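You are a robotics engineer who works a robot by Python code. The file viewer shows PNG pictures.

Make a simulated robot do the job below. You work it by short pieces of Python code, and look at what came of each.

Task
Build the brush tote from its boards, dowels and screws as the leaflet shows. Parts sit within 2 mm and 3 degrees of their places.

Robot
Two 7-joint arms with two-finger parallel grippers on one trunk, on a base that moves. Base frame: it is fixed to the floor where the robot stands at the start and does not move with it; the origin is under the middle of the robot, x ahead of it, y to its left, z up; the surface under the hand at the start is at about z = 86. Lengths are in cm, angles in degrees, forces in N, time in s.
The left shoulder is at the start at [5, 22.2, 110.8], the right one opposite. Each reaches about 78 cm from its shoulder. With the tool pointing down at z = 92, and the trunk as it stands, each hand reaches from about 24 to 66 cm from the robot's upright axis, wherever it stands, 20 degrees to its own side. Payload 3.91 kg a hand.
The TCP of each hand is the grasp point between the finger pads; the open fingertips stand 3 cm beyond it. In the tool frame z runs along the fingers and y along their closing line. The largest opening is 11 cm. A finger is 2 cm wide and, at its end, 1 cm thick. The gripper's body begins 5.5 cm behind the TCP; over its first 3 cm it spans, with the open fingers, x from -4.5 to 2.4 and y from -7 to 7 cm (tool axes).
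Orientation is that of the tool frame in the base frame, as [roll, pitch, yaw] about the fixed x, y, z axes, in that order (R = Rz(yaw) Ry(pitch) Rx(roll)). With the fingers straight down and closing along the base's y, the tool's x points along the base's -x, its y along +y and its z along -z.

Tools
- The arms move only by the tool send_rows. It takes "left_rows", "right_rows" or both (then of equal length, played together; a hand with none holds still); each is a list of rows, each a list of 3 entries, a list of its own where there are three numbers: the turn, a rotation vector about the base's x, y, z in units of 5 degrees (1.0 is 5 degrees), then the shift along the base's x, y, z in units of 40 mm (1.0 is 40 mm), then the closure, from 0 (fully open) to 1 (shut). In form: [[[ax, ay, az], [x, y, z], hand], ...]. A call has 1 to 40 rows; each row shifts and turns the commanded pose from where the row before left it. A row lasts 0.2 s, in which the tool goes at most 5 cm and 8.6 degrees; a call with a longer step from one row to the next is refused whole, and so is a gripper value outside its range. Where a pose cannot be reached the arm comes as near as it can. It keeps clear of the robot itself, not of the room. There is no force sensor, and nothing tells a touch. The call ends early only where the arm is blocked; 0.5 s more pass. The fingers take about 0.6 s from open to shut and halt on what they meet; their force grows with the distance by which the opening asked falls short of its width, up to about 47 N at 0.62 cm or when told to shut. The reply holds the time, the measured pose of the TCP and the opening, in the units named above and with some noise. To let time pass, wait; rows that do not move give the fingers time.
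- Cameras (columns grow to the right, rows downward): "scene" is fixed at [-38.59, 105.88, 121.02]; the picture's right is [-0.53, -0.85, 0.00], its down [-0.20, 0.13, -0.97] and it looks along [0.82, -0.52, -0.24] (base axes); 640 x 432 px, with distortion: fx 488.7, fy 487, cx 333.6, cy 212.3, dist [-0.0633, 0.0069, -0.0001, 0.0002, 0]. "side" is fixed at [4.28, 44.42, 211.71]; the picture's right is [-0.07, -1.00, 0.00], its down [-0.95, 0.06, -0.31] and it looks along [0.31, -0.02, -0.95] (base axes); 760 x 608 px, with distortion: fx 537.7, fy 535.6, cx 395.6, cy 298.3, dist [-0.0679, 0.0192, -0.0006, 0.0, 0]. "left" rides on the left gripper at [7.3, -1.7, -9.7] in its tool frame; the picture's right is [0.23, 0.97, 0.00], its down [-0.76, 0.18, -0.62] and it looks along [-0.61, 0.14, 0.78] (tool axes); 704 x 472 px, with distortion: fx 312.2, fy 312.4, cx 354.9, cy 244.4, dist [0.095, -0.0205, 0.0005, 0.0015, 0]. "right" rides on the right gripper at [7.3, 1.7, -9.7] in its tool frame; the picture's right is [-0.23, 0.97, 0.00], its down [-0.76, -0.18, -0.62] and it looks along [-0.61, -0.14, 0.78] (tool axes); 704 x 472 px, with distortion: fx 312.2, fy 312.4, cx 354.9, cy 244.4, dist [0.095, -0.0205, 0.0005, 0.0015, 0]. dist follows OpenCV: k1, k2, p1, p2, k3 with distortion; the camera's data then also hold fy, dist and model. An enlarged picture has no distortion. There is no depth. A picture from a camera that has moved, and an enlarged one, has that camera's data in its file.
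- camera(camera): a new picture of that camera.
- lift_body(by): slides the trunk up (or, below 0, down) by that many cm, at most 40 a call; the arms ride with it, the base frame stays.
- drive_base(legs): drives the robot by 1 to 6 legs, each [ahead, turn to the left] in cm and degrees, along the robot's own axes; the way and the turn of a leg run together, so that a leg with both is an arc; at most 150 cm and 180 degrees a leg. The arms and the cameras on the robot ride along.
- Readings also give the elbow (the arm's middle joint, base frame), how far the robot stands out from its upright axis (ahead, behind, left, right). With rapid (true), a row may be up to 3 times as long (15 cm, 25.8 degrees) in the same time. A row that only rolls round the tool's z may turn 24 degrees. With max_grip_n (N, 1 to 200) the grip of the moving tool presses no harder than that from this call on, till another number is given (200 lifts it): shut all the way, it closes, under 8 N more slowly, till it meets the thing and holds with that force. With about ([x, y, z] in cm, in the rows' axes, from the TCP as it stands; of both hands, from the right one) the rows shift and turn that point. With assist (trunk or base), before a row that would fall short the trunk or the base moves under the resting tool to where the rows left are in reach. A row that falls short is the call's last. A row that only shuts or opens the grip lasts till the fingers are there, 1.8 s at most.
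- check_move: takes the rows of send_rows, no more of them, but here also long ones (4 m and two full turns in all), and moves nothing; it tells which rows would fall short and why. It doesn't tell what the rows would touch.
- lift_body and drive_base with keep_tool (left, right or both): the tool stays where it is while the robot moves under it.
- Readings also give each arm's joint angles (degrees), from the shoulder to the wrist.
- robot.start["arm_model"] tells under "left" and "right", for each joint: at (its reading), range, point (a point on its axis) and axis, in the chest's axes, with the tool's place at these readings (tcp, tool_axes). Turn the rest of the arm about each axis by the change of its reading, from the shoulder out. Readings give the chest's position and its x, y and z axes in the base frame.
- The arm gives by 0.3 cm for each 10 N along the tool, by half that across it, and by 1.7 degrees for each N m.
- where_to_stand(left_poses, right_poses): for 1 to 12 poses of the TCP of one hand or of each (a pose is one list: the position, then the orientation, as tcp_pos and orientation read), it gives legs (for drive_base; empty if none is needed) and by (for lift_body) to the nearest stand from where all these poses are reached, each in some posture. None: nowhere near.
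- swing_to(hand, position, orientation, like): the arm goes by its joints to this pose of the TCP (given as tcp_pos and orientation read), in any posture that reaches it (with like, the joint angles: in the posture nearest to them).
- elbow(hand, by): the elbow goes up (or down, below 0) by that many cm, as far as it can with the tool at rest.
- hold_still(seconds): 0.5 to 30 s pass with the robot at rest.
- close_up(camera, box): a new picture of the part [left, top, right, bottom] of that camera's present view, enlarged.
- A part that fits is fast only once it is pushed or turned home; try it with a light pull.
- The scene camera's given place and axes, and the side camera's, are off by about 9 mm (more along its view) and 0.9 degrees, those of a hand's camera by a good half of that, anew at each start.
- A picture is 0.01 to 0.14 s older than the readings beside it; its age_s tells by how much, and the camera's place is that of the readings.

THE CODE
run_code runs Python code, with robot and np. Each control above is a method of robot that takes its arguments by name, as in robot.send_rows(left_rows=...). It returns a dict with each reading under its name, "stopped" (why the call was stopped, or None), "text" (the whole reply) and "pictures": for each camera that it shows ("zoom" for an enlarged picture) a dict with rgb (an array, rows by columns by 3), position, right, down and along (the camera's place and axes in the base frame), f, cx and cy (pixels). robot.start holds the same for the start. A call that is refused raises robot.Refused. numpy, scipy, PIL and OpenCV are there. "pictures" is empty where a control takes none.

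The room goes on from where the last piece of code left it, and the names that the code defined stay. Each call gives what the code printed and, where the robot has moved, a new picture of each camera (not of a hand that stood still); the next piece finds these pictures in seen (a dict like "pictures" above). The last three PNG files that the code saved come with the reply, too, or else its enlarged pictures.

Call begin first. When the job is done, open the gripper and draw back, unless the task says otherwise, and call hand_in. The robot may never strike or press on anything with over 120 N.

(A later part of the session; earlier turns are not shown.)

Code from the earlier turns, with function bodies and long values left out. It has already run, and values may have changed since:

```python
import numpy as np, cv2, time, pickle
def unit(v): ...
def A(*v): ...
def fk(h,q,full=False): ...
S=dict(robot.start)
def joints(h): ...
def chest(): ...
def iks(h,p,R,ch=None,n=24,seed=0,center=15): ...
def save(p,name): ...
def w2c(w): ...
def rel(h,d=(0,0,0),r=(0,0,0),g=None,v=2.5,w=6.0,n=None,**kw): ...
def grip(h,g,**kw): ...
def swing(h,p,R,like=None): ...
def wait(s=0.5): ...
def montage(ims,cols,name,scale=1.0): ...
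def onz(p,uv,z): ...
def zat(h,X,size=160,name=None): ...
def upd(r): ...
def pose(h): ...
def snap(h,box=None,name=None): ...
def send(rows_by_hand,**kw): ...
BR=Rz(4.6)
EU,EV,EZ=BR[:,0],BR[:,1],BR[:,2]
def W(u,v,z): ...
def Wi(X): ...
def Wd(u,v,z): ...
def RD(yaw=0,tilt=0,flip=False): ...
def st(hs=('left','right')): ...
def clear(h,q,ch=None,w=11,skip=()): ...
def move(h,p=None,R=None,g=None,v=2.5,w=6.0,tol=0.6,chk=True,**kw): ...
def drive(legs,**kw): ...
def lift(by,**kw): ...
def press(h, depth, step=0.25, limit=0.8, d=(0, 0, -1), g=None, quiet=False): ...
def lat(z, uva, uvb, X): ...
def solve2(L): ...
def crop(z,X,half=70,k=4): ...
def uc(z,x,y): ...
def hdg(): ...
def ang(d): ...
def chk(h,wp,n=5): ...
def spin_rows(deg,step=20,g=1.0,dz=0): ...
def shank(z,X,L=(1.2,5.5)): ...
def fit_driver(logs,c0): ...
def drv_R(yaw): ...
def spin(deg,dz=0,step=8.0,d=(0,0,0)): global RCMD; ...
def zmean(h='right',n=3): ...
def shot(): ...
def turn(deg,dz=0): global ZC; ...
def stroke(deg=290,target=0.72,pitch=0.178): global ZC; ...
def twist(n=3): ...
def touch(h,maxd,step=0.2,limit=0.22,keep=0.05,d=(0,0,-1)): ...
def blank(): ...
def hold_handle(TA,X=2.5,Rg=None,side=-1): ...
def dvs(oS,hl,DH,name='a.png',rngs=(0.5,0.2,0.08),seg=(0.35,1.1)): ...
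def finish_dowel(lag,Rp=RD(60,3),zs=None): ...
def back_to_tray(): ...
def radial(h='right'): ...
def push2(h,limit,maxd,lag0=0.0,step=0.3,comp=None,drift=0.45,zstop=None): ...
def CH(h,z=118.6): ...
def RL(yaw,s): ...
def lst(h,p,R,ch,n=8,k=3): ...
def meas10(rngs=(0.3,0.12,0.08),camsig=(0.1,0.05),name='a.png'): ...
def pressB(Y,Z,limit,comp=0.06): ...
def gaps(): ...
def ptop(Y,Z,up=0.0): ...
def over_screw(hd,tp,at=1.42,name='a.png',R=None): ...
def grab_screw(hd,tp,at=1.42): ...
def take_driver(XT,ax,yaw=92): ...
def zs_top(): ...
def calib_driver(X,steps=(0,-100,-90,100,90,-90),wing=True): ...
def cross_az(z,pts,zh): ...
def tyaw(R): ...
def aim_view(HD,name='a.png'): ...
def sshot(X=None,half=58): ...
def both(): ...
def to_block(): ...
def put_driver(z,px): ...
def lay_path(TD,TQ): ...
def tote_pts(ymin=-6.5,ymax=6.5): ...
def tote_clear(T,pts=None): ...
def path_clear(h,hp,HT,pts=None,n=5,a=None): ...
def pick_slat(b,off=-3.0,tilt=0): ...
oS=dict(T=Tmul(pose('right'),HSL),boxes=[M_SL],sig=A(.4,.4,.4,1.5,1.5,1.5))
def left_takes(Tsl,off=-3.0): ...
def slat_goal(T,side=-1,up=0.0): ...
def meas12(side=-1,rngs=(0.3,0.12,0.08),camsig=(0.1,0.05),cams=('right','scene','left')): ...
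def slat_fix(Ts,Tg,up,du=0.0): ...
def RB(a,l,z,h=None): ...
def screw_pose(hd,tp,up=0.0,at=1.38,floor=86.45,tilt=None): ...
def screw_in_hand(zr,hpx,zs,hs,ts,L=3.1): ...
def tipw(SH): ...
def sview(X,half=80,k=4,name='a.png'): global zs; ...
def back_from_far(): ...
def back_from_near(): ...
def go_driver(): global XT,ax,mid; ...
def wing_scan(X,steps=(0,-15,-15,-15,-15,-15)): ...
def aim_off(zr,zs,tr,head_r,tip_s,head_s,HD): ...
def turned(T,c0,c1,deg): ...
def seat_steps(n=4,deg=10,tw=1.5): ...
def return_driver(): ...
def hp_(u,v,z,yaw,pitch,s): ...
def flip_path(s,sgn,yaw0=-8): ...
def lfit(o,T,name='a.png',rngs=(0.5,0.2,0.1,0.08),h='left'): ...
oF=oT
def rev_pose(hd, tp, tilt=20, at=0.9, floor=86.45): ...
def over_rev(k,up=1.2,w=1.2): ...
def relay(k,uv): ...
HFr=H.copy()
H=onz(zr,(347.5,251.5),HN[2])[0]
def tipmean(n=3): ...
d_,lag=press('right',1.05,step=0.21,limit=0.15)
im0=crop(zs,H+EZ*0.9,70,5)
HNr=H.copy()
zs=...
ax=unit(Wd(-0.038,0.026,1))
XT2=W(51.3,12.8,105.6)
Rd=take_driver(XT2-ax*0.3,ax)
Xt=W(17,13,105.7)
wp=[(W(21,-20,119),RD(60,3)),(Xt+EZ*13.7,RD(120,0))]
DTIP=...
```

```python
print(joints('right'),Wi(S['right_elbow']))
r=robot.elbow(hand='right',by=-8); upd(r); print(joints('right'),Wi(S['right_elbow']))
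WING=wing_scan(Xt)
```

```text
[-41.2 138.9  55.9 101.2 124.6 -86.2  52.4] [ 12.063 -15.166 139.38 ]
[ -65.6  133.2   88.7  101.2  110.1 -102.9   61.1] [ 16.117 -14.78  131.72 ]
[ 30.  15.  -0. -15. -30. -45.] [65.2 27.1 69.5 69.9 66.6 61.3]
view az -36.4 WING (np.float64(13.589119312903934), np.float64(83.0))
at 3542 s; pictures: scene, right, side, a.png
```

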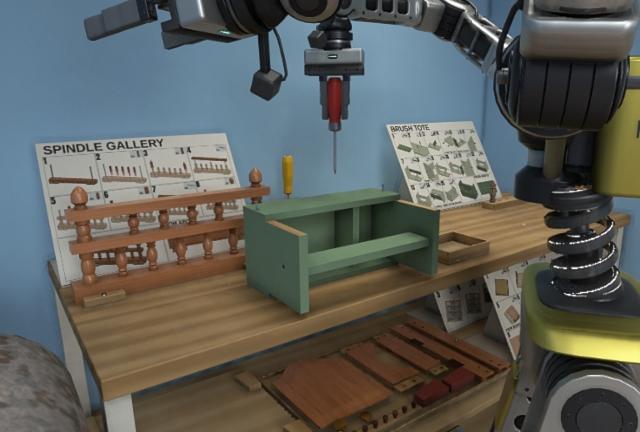

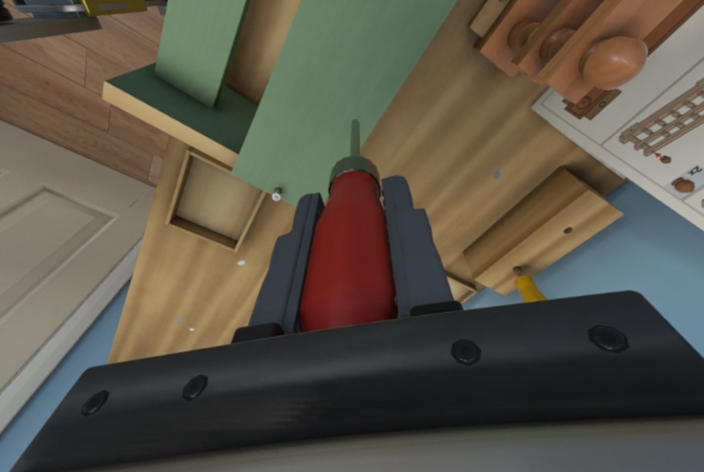

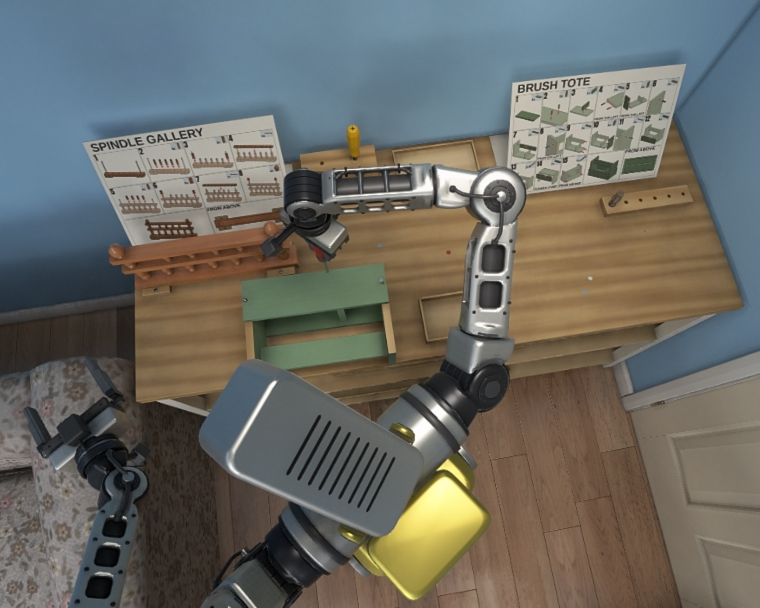

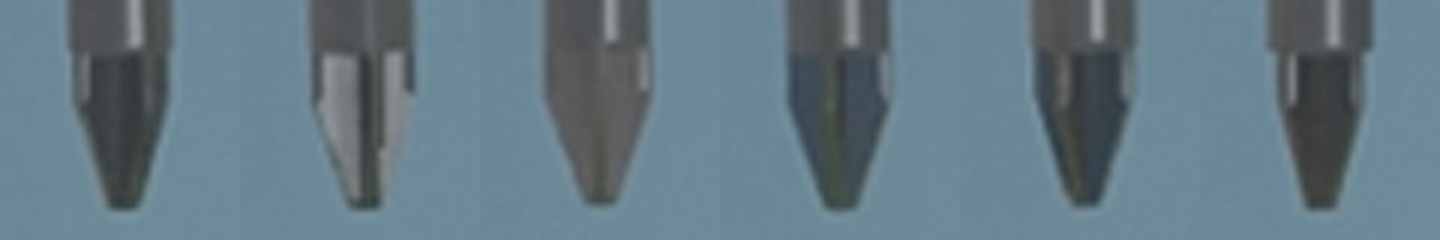

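```python
import inspect
import types
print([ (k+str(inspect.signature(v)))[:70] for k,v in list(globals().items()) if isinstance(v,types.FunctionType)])
print(joints('right'), hdg(), Wi(pose('right')[0]))
```

```text
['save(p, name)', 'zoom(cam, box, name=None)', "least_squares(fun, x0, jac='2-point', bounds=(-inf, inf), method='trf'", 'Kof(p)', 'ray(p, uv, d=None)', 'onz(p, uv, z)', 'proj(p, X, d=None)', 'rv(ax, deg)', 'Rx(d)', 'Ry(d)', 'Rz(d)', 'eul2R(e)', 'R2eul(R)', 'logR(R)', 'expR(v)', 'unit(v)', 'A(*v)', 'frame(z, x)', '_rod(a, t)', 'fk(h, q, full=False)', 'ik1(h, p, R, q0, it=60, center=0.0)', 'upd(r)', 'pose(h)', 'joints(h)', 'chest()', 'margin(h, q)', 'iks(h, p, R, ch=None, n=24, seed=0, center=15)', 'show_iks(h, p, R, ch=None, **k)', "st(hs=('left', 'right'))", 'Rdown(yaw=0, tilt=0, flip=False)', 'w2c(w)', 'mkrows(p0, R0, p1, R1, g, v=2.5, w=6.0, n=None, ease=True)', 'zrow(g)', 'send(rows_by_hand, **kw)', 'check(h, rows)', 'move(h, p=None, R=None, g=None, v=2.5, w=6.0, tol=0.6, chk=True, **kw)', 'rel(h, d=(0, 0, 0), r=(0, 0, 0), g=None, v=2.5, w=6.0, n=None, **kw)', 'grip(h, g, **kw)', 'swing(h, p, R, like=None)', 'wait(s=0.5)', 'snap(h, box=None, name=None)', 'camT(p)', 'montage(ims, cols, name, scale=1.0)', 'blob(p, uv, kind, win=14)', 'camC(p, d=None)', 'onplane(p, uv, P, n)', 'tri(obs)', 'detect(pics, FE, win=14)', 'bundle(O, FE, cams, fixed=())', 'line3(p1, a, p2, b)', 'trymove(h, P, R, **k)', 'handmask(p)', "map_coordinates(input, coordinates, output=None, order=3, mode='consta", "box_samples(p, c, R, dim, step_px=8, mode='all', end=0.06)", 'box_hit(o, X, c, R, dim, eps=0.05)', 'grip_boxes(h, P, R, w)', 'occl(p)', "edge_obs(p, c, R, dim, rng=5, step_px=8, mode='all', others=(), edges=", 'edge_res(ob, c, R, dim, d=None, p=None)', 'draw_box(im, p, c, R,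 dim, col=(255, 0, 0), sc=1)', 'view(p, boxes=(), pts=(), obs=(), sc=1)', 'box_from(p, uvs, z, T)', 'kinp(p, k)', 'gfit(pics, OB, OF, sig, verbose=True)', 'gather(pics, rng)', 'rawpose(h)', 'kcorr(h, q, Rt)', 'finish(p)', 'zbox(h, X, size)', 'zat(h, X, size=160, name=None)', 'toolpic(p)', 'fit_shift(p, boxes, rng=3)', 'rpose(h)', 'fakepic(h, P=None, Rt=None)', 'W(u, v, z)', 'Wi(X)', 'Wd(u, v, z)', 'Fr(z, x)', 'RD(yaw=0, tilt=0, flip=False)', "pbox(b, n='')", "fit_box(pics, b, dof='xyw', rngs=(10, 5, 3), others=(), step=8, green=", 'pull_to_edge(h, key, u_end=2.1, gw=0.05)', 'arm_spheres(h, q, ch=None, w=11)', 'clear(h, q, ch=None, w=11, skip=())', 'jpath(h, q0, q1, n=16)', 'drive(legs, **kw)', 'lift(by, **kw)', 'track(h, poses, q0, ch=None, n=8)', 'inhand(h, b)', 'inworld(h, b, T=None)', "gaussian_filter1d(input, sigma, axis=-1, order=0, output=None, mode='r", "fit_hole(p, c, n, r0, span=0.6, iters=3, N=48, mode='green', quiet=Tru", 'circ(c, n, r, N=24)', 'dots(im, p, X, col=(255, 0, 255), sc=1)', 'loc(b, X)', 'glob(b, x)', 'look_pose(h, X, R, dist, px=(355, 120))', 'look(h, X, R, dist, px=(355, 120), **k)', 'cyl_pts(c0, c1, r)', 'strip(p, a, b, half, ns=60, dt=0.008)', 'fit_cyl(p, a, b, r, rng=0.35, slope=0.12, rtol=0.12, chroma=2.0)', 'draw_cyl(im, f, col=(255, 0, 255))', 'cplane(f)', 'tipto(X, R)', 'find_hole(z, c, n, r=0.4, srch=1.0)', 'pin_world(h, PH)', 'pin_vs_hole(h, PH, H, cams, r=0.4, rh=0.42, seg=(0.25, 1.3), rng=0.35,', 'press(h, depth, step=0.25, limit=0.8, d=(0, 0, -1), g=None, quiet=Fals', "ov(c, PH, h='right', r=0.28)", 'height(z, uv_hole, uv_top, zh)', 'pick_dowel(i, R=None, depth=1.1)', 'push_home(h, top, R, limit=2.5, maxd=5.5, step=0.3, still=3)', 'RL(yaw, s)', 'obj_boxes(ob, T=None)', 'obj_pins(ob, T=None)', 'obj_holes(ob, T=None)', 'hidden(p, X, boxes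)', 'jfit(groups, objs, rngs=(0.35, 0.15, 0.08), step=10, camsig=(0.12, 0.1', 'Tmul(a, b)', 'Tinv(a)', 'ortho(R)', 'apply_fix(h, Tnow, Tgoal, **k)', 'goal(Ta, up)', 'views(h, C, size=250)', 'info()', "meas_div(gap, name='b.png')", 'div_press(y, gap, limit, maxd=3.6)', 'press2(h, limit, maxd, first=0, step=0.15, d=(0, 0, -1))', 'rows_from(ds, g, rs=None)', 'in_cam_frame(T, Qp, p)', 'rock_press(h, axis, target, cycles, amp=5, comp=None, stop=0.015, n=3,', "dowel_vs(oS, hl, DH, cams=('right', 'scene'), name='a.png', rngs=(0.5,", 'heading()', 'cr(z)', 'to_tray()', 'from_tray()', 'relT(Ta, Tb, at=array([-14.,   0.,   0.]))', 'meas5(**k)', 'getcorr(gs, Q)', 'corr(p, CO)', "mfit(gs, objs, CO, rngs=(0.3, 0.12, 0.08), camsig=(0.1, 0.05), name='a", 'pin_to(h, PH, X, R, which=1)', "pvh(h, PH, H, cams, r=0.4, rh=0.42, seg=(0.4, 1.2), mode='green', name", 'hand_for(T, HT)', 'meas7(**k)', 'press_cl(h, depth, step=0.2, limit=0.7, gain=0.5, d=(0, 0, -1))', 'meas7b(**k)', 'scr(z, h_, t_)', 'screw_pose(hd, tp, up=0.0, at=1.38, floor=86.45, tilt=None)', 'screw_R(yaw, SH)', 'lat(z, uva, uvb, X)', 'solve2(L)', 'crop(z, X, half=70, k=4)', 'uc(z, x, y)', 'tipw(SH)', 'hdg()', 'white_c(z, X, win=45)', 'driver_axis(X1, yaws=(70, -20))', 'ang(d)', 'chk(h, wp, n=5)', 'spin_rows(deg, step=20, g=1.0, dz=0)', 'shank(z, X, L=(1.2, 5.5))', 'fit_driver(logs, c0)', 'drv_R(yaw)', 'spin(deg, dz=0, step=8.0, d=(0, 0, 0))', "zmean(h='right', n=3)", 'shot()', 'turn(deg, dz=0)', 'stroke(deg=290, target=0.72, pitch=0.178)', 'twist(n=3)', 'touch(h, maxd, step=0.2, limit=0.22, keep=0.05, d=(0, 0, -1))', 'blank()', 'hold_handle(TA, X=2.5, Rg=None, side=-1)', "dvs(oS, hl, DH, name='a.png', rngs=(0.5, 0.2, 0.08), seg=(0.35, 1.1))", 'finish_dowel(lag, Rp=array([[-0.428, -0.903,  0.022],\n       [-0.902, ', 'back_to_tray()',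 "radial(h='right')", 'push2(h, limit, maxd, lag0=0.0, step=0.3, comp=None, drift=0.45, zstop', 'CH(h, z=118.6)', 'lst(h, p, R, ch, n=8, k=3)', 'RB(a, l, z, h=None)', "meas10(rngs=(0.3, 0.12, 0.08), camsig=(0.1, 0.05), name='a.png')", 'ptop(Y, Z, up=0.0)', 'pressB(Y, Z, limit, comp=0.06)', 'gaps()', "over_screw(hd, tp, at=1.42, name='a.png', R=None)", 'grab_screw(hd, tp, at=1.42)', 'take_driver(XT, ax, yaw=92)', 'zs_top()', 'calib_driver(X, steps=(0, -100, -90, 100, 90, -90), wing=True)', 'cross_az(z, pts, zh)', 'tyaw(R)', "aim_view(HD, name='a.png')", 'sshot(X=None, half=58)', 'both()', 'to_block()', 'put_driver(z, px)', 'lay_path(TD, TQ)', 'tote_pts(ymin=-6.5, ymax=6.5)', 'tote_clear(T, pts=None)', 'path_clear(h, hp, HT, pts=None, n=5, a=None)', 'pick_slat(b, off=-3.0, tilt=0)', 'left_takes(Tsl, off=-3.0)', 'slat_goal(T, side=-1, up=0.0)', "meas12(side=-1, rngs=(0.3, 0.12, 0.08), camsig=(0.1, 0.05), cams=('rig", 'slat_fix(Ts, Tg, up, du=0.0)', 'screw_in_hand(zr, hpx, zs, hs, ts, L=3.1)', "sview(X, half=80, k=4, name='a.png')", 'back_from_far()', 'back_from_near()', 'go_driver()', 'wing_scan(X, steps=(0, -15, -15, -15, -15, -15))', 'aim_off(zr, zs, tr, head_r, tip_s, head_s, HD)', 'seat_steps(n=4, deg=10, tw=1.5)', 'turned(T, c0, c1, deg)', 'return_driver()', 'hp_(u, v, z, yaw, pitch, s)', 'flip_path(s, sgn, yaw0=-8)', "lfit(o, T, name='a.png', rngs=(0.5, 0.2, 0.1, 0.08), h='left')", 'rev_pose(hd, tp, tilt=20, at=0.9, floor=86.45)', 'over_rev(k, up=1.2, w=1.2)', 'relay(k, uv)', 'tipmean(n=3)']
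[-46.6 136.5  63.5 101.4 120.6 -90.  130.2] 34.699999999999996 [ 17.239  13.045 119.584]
at 3542 s; pictures: none, as the robot has not moved
```

```python
WING=57
snap('right',box=[0,0,120,80]); st()
q0=np.array(joints('right')); P,R=pose('right'); print(q0, Wi(P), tyaw(R))
s=iks('right',P,R,n=16); 
for x in s[:10]: print(x)
blank()
```

```text
left uvz [ -6.36  54.56 128.33] z [ 0.819  0.547 -0.172] x [-0.14  -0.1   -0.985] w 10.48 q [  2. 143.   1. 138.  12. -38. 134.] elb [-47.  42. 146.]
right uvz [ 17.24  13.   119.54] z [-0.    -0.002 -1.   ] x [-0.706  0.708 -0.001] w 2.66 q [-47. 136.  64. 101. 121. -90. 130.] elb [ 13. -15. 138.]
[-46.6 136.5  63.5 101.4 120.6 -90.  130.2] [ 17.239  13.004 119.542] -45.07360710288084
(np.float64(19.770661190005868), array([ 125.914,   45.769, -106.442,  101.503,  -64.042,   95.229,  -46.941]), array([ 44.593,  25.731, 135.124]))
(np.float64(8.317393906182303), array([-41.179, 138.683,  55.787, 101.522, 124.32 , -85.951, 127.705]), array([ 42.056,  25.701, 139.515]))
(np.float64(7.808226279873367), array([-40.211, 139.192,  54.416, 101.502, -54.912,  85.226, -52.827]), array([ 41.809,  25.743, 139.873]))
at 3542 s; pictures: c.png
```

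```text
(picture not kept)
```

```python
print(fk('right',q0)); print(chest())
def simjp(h,qa,qb,n=10):
    ch=chest()
    for t in np.linspace(0,1,n+1):
        q=qa+(qb-qa)*t; o=fk(h,q,full=True)
        if t==0: print([np.shape(x) for x in o])
        p,R=o[0],o[1]; Pw=ch[0]+ch[1]@p; Rw=ch[1]@R
        print('%.1f'%t,Wi(Pw).round(1),'tip',Wi(Pw+Rw@DTIP).round(1),clear(h,q))
qb=A(125.9,45.8,-106.4,101.5,116,-95,133)
simjp('right',q0,qb)
```

```text
(array([ 41.782, -20.266,  -2.978]), array([[-0.18 ,  0.984, -0.002],
       [ 0.984,  0.18 , -0.001],
       [-0.   , -0.002, -1.   ]]))
(array([ -0.14,  43.66, 122.6 ]), array([[ 0.774, -0.633,  0.   ],
       [ 0.633,  0.774,  0.   ],
       [ 0.   ,  0.   ,  1.   ]]))
[(3,), (3, 3), (7, 3), (7, 3)]
0.0 [ 17.2  13.1 119.6] tip [ 16.9  13.4 105.7] (10.7, 'gallery', 14)
0.1 [ 22.1   5.  122.5] tip [ 22.9   5.6 108.6] (16.1, 'leaf2', 14)
0.2 [ 24.4  -2.6 123.3] tip [ 25.4  -0.8 109.4] (20.9, 'asm', 12)
0.3 [ 24.9  -7.5 121.6] tip [ 25.5  -4.1 108. ] (20.4, 'drivers', 14)
0.4 [ 24.8  -8.7 118.5] tip [ 24.3  -3.5 105.6] (18.8, 'asm', 12)
0.5 [ 24.2  -6.1 115.8] tip [ 22.4   0.4 103.5] (15.7, 'asm', 12)
0.6 [ 23.1  -1.2 114.4] tip [ 19.9   5.9 102.7] (13.2, 'asm', 12)
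0.7 [ 21.3   4.5 114.5] tip [ 17.   10.9 102.9] (12.9, 'asm', 14)
0.8 [ 19.1   9.4 115.7] tip [ 14.8  14.2 103.3] (9.0, 'gallery', 14)
0.9 [ 17.5  12.4 117.4] tip [ 14.5  15.  104. ] (8.8, 'gallery', 14)
1.0 [ 17.2  13.1 119.6] tip [ 17.   13.4 105.6] (10.6, 'gallery', 14)
at 3542 s; pictures: none, as the robot has not moved
```

```python
P,R=pose('right'); P2=W(17.2,8,129)
print(chk('right',[(P+A(0,0,6),R),(P2,R)]))
s=iks('right',P2,R,n=24)
for x in s[:10]: print(x)
```

```text
every row is in reach
True
(np.float64(10.75430775572002), array([-27.528, 136.246,  53.506,  95.242, 131.776, -99.272, 120.282]), array([ 38.999,  21.889, 142.108]))
(np.float64(9.305944539443715), array([-25.032, 137.694,  49.622,  95.218, -46.343,  97.538, -61.372]), array([ 38.221,  21.919, 142.932]))
(np.float64(8.861071996389825), array([ 141.839,   47.824, -110.821,   95.22 ,  -54.707,  106.139,  -54.15 ]), array([ 41.628,  22.254, 138.961]))
(np.float64(8.46429970559393), array([ 141.132,   47.999, -109.839,   95.241,  124.92 , -106.536,  126.169]), array([ 41.774,  22.299, 138.767]))
at 3542 s; pictures: scene, side
```

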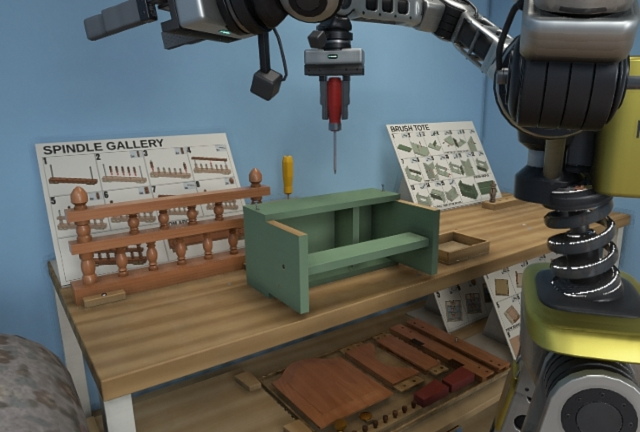

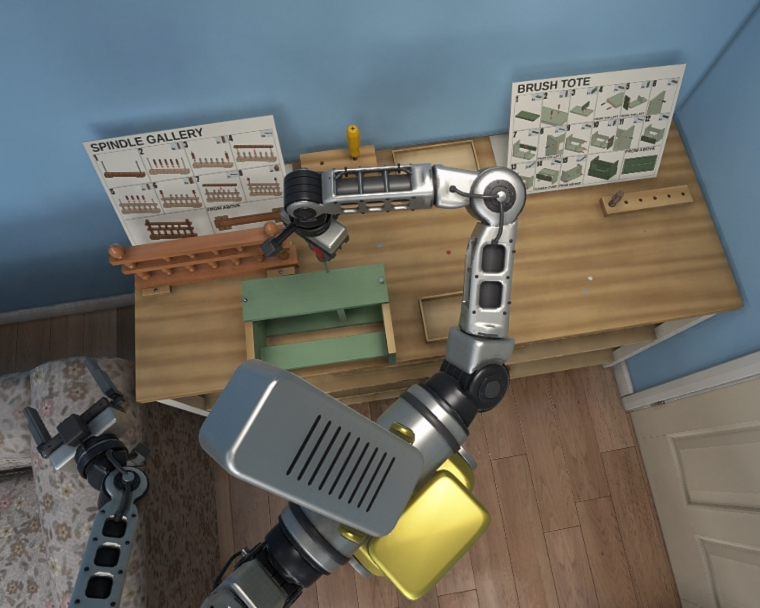

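```python
P,R=pose('right')
move('right',P+A(0,0,5),R,v=2); move('right',W(17.2,10,128),R,v=2); wait(); st(('right',))
q0=np.array(joints('right'))
P2=W(17.2,4,128); s=iks('right',P2,R,n=30)
for x in s[:10]: print(x)
qb=[x[1] for x in s if x[1][0]>60 and x[1][5]<0]
if qb: qb=qb[0]; simjp('right',q0,qb)
```

```text
right uvz [ 17.23   9.93 127.97] z [ 0.001 -0.002 -1.   ] x [-0.706  0.708 -0.002] w 2.66 q [ -38.  135.   67.   95.  126. -102.  126.] elb [ 11. -17. 140.]
(np.float64(15.637042685355624), array([-19.181, 131.363,  44.488, 100.957, 131.989, -98.126, 116.859]), array([ 37.667,  18.227, 141.668]))
(np.float64(13.523596967983366), array([-16.339, 133.476,  39.962, 100.933, -45.918,  96.006, -65.171]), array([ 36.713,  18.349, 142.681]))
(np.float64(6.355117115336299), array([ 143.28 ,   55.695, -110.516,  100.937,  -56.637,  108.645,  -54.847]), array([ 41.619,  18.721, 136.825]))
(np.float64(6.203896912436761), array([ 142.931,   55.767, -110.069,  100.957,  123.229, -108.796,  125.285]), array([ 41.678,  18.743, 136.744]))
[(3,), (3, 3), (7, 3), (7, 3)]
0.0 [ 17.1  10.  128. ] tip [ 16.9  10.3 114. ] (19.4, 'gallery', 14)
0.1 [ 20.3   1.8 130.5] tip [ 21.    2.6 116.6] (23.5, 'leaf2', 14)
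0.2 [ 21.6  -5.7 130.8] tip [ 22.4  -3.6 117. ] (27.4, 'asm', 0)
0.3 [ 21.9 -10.7 128.9] tip [ 22.2  -7.  115.4] (27.0, 'asm', 0)
0.4 [ 22.  -12.4 125.8] tip [ 21.3  -7.  113. ] (24.6, 'leaf', 9)
0.5 [ 21.9 -10.7 123.1] tip [ 20.   -4.2 110.9] (22.7, 'leaf', 9)
0.6 [ 21.6  -6.9 121.8] tip [ 18.4  -0.  110. ] (20.8, 'asm', 14)
0.7 [ 20.6  -2.3 122. ] tip [ 16.6   3.8 110.1] (20.2, 'asm', 14)
0.8 [ 19.2   1.6 123.4] tip [ 15.4   6.1 110.7] (19.8, 'gallery', 14)
0.9 [ 17.9   3.9 125.4] tip [ 15.4   6.3 111.9] (19.8, 'gallery', 14)
1.0 [ 17.2   4.  128. ] tip [ 17.    4.2 114. ] (22.1, 'gallery', 14)
at 3545 s; pictures: scene, right, side
```

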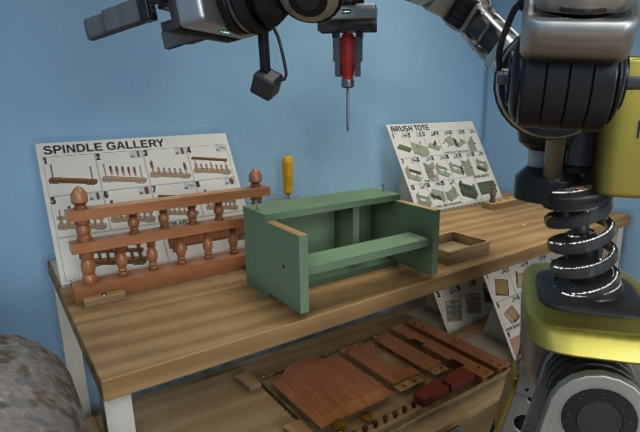

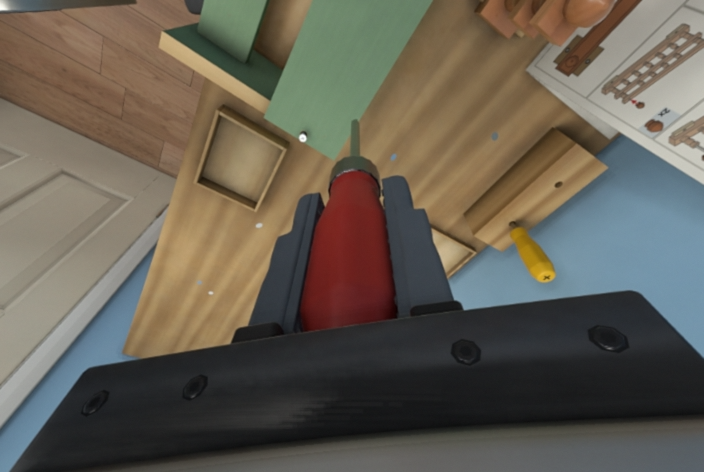

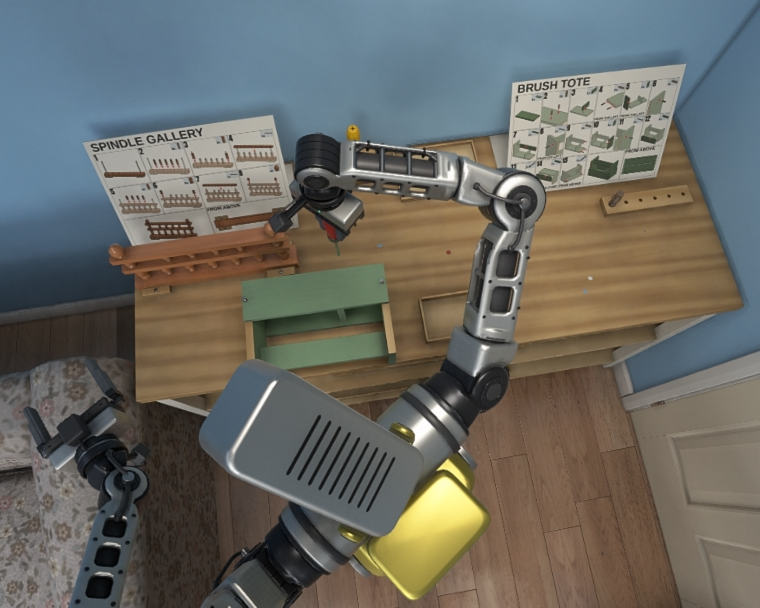

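```python
try:
    r=swing('right',P2,R,like=qb)
except Exception as e: print('ERR',e)
wait(); st()
```

```text
ERR it found no way there; nothing moved
left uvz [ -6.36  54.56 128.33] z [ 0.82   0.545 -0.172] x [-0.14  -0.1   -0.985] w 10.48 q [  2. 143.   1. 138.  12. -38. 134.] elb [-46.  42. 146.]
right uvz [ 17.22   9.95 127.97] z [ 0.001 -0.002 -1.   ] x [-0.706  0.708 -0.002] w 2.66 q [ -39.  135.   67.   95.  126. -102.  126.] elb [ 11. -17. 140.]
at 3545 s; pictures: scene, side
```

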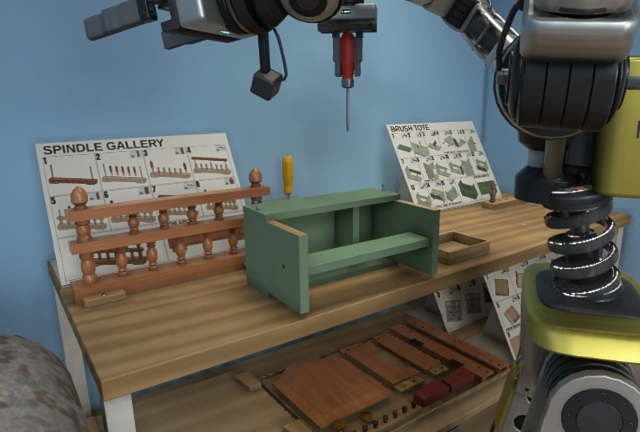

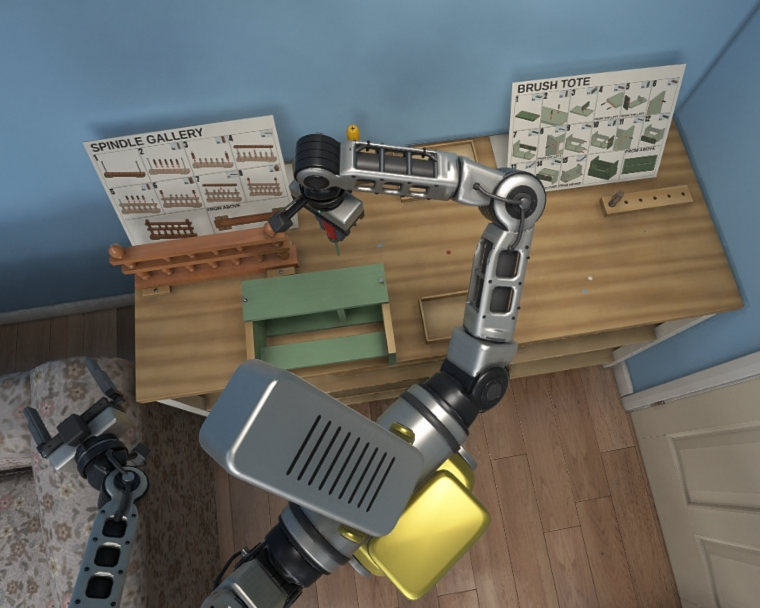

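```python
def fkw(h,q):
    ch=chest(); p,R=fk(h,q); return ch[0]+ch[1]@p, ch[1]@R
qa=np.array(joints('right'))
for t in (0.2,0.4,0.6,0.8,1.0):
    q=qa+(qb-qa)*t; Pq,Rq=fkw('right',q)
    try: swing('right',Pq,Rq,like=q)
    except Exception as e: print('ERR',t,e); break
    print(t,q.round(0),np.round(joints('right')),Wi(pose('right')[0]).round(1))
    if np.abs(np.array(joints('right'))-q).max()>35: print('off'); break
wait(); st()
```

```text
0.2 [  -2.  119.   31.   96.  126. -104.  126.] [  -1.  120.   30.   96.  126. -103.  126.] [ 21.6  -5.6 130.7]
0.4 [  34.  103.   -4.   97.  125. -105.  126.] [  34.  103.   -4.   97.  125. -105.  126.] [ 22.  -12.3 125.7]
0.6 [  70.   88.  -39.   98.  124. -106.  126.] [  48.   86.  -16.   99.  123. -108.  126.] [ 21.6  -6.8 121.7]
0.8 [ 107.   72.  -75.  100.  124. -108.  125.] [ 104.   71.  -70.  100.  123. -109.  127.] [ 19.2   1.6 123.6]
1.0 [ 143.   56. -110.  101.  123. -109.  125.] [ 138.   57. -104.  101.  122. -111.  127.] [ 17.2   3.9 127.9]
left uvz [ -6.36  54.56 128.33] z [ 0.82   0.545 -0.174] x [-0.142 -0.101 -0.985] w 10.48 q [  2. 143.   1. 138.  13. -38. 134.] elb [-46.  42. 146.]
right uvz [ 17.21   3.89 127.93] z [-0.002  0.    -1.   ] x [-0.705  0.709  0.002] w 2.66 q [ 138.   57. -104.  101.  122. -111.  127.] elb [ 12. -22. 136.]
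at 3555 s; pictures: scene, right, side
```

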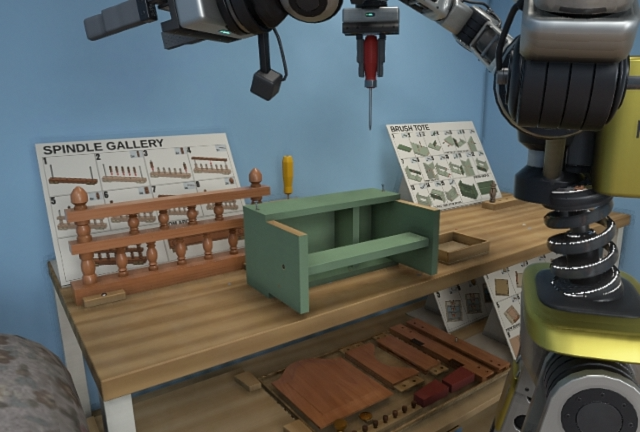

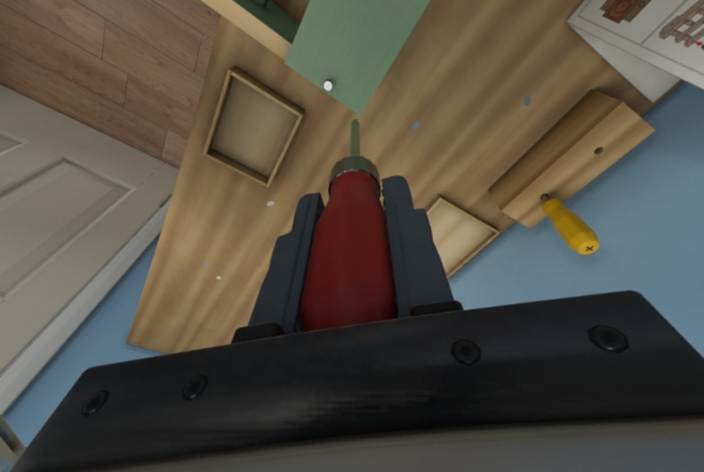

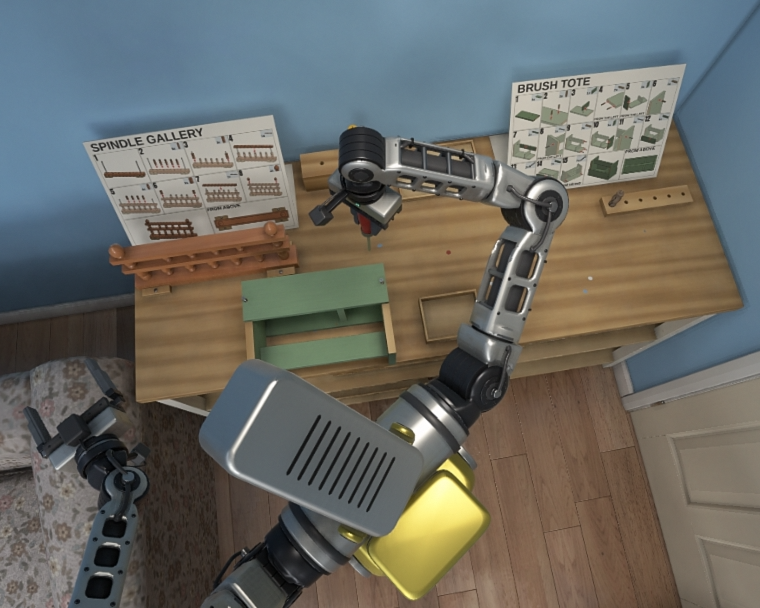

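```python
print(Wi(HNr),Wi(HFr))
HD=HNr+A(0,0,1.5); RCMD=drv_R(65)
move('right',HD+EZ*6-RCMD@DTIP,RCMD,v=2,w=8); move('right',HD+EZ*3-RCMD@DTIP,RCMD,v=1.5); move('right',HD+EZ*1.0-RCMD@DTIP,RCMD,v=0.8); wait(); st(('right',))
zr,zs,tr=aim_view(HD)
```

```text
[ 14.682   2.212 101.281] [ 15.151  31.803 101.33 ]
right uvz [ 14.71   2.46 117.78] z [ 0.007  0.016 -1.   ] x [-0.423 -0.906 -0.017] w 2.66 q [ 122.   69.  -96.  121.  112. -104.   24.] elb [ 13. -26. 129.]
  shank r 0.278 score 2.7 off 0.04
at 3561 s; pictures: scene, right, side, a.png
```

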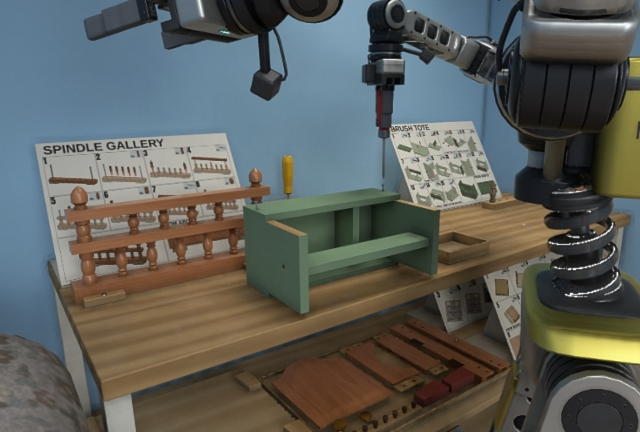

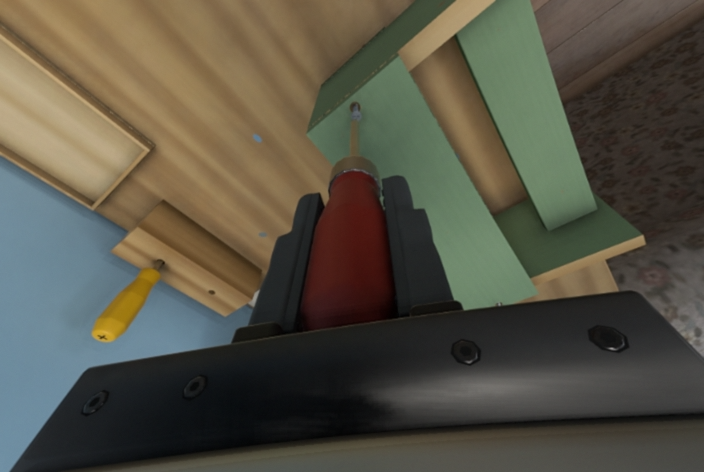

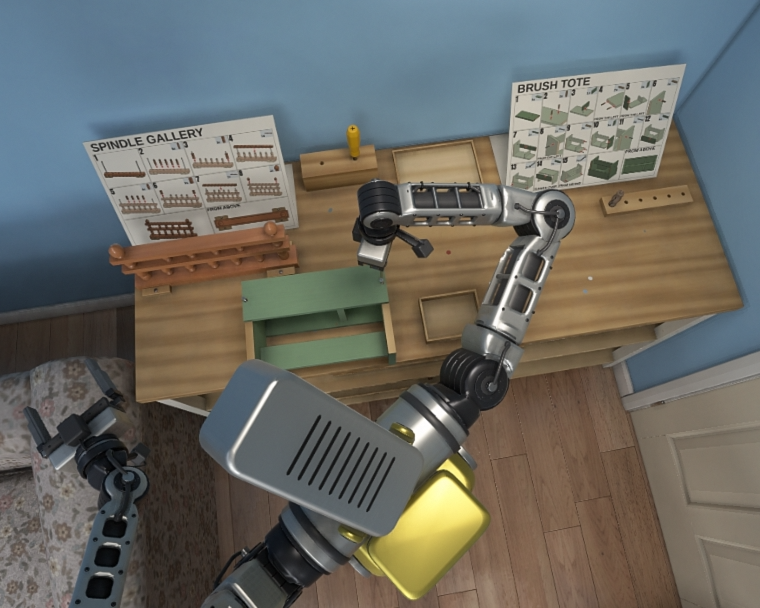

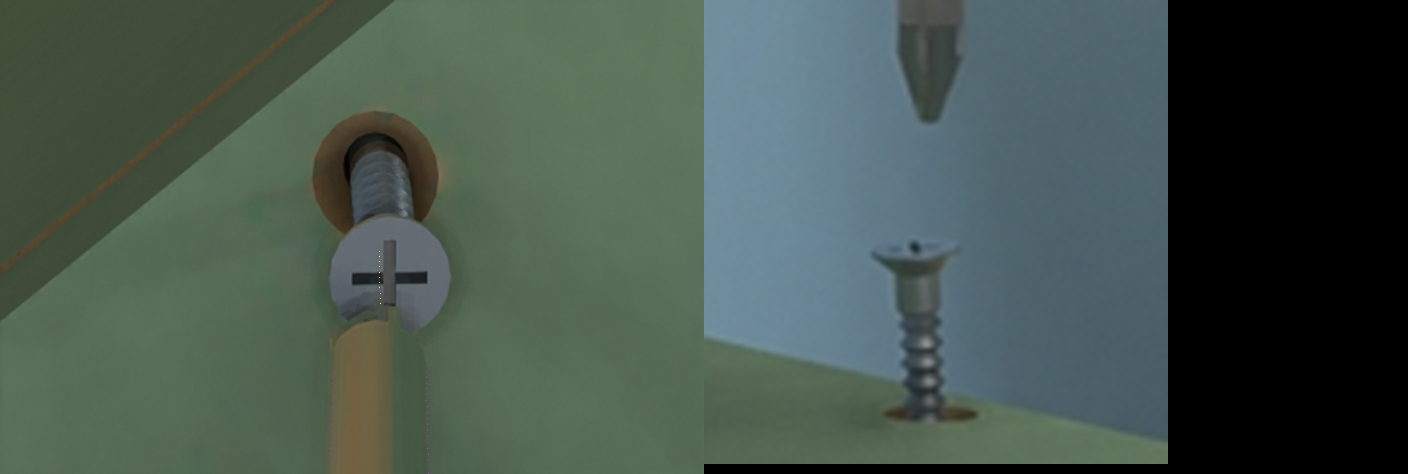

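```python
def lean_of(zr,zs,head_r,hole_r,head_s,hole_s,HD):
    f=unit((HD-zr['o'])*A(1,1,0)); n=np.cross(EZ,f)
    hd=onz(zr,[head_r],HD[2])[0]; ho=onz(zr,[hole_r],HD[2]-1.5)[0]
    L1=(n,(hd-ho)@n,0); L2=lat(zs,uc(zs,*head_s),uc(zs,*hole_s),HD); s=solve2([L1,L2]); s[2]=0
    print('hole',Wi(ho).round(2),'head',Wi(hd).round(2),'height',L2[2]); return s
az,cc=cross_az(zr,[(352,279),(428,277),(389,240),(390,305)],HD[2])
s_=aim_off(zr,zs,tr,(390,277),(225,122),(212,249),HD)
LEAN=lean_of(zr,zs,(390,277),(376,175),(212,249),(227,413),HD)
print('az',az,'s',BR.T@s_,'lean',BR.T@LEAN)
d=((az-WING-tyaw(RCMD)+45)%90)-45; print(d,tyaw(RCMD))
spin(d,dz=-(s_[2]-0.4),d=-s_*A(1,1,0)); wait(); st(('right',))
zr,zs,tr=aim_view(HD)
```

```text
cross [53.2 52.8] centre [ 14.64   2.56 102.78]
   [(np.float64(-0.067), 0), (np.float64(-0.095), np.float64(1.143))] -> [-0.009 -0.12   0.572]
   [(np.float64(0.091), 0), (np.float64(0.159), np.float64(1.481))] -> [0.033 0.184 0.741]
hole [ 14.61   2.37 101.28] head [ 14.65   2.57 102.78] height 1.481383407549174
az 53.00055988196315 s [-0.009 -0.12   1.143] lean [0.033 0.184 0.   ]
21.001040972922226 64.99951890904093
right uvz [ 14.84   2.54 117.04] z [ 0.001  0.014 -1.   ] x [-0.077 -0.997 -0.014] w 2.66 q [ 121.   69.  -96.  121.  111. -102.    3.] elb [ 12. -25. 129.]
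  shank r 0.256 score 2.7 off 0.06
at 3563 s; pictures: scene, right, side, a.png
```

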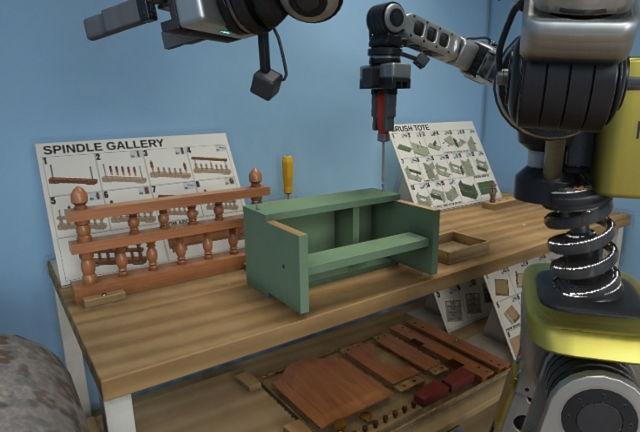

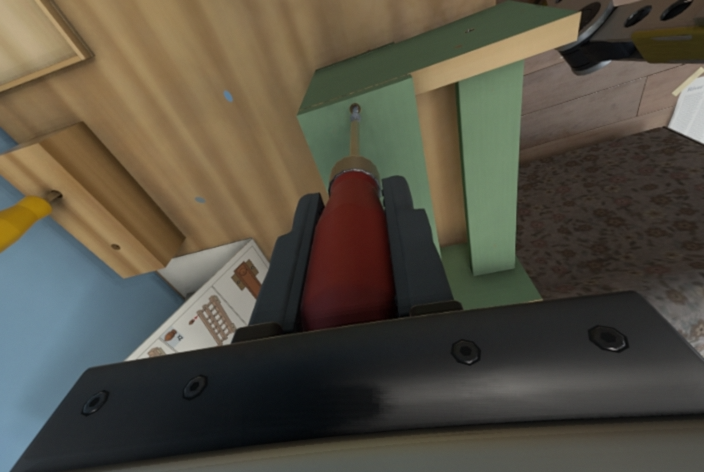

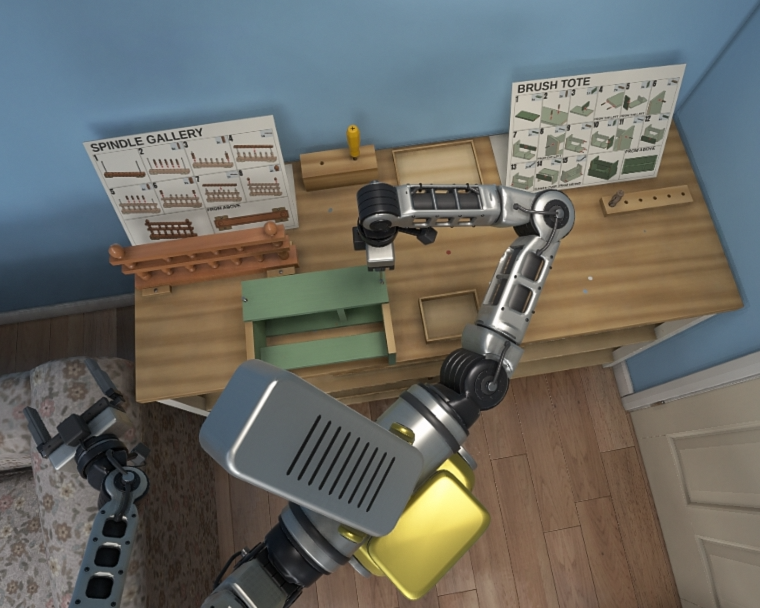

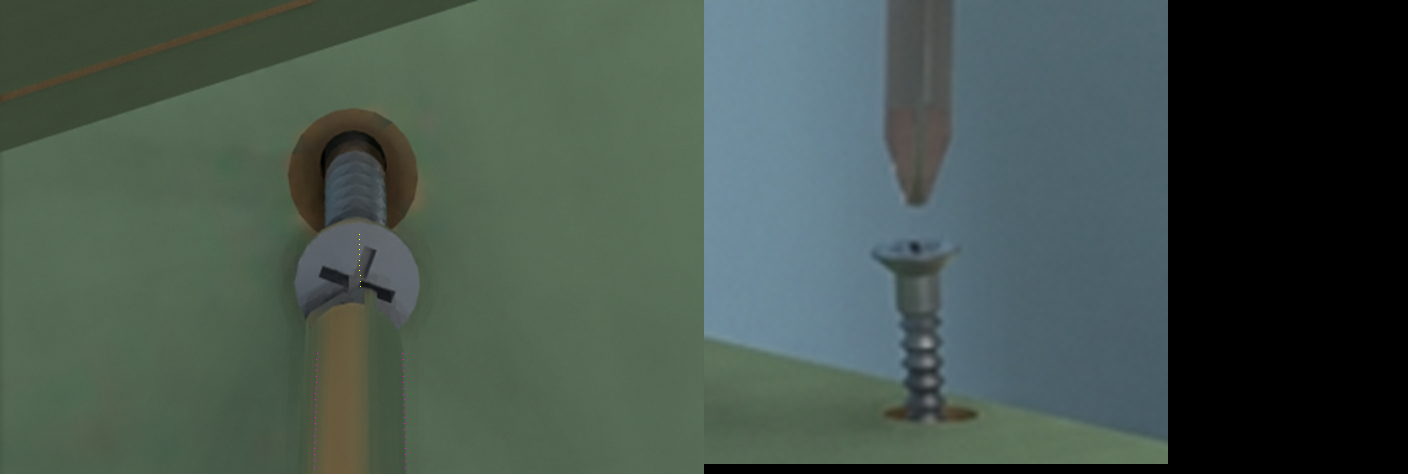

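```python
ZC=zmean()[2]; ims=[]; rs=[]; X_=HD
def down(dz,d=(0,0,0),n=2):
    global ZC
    dd=(np.array(d,float)+A(0,0,-dz))/n
    send({'right':[[[0,0,0],(dd/4).tolist(),1.0]]*n}); ZC-=dz; wait(); P=zmean(n=2); print('lag %.2f'%(P[2]-ZC)); both()
down(0.45); down(0.25); down(0.2,-0.25*LEAN); down(0.25,-0.25*LEAN)
k=len(ims); montage(ims+rs,k,'a.png')
```

```text
lag 0.00
lag 0.07
lag 0.24
lag 0.48
at 3567 s; pictures: scene, right, side, a.png
```

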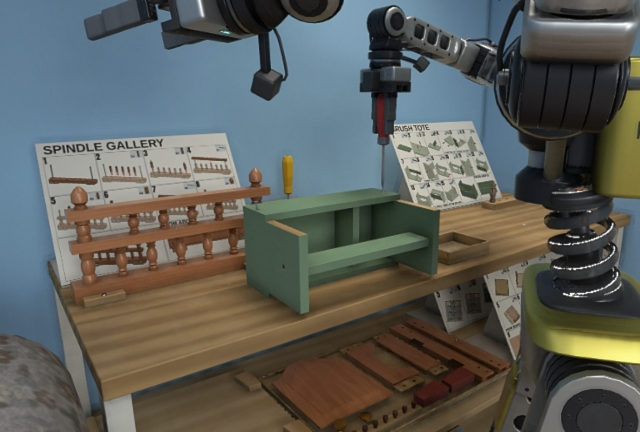

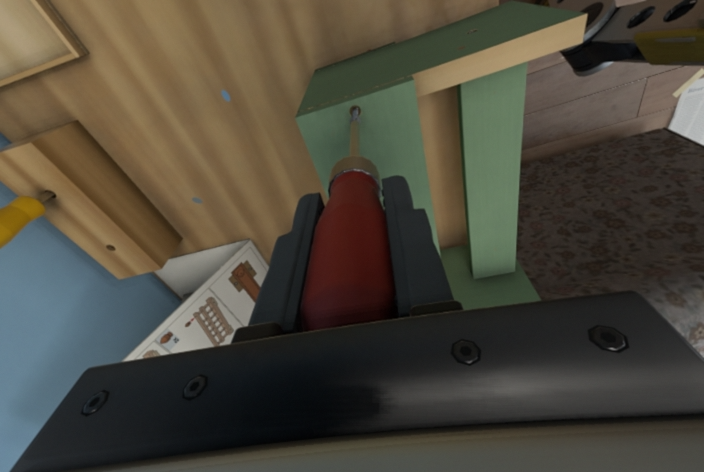

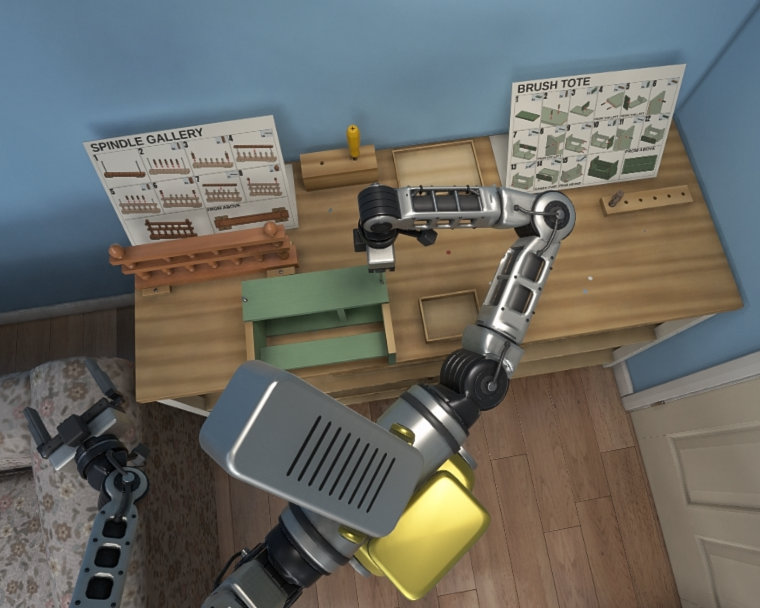

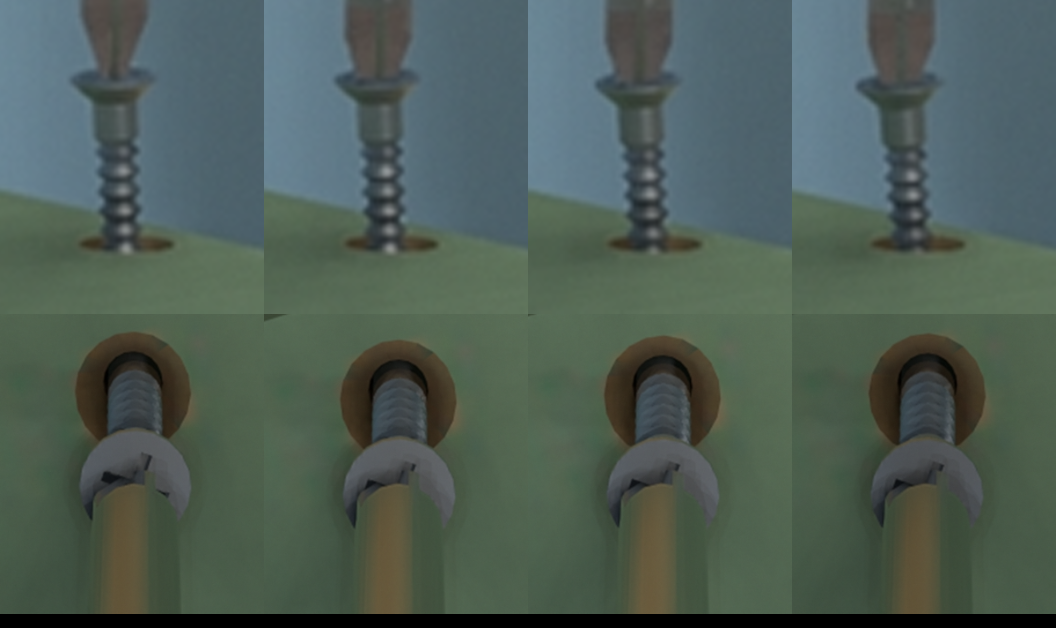

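```python
down(0.05,-0.6*LEAN); 
q7=joints('right')[6]; turn(-(142-q7),-0.15); both()
k=min(4,len(ims)); montage(ims[-k:]+rs[-k:],k,'a.png')
```

```text
lag 0.55
q7 142 lag 0.78 twist 0.2 tilt [ 0.4 -0.6] tip [ 14.81   2.36 102.48]
at 3573 s; pictures: scene, right, side, a.png
```

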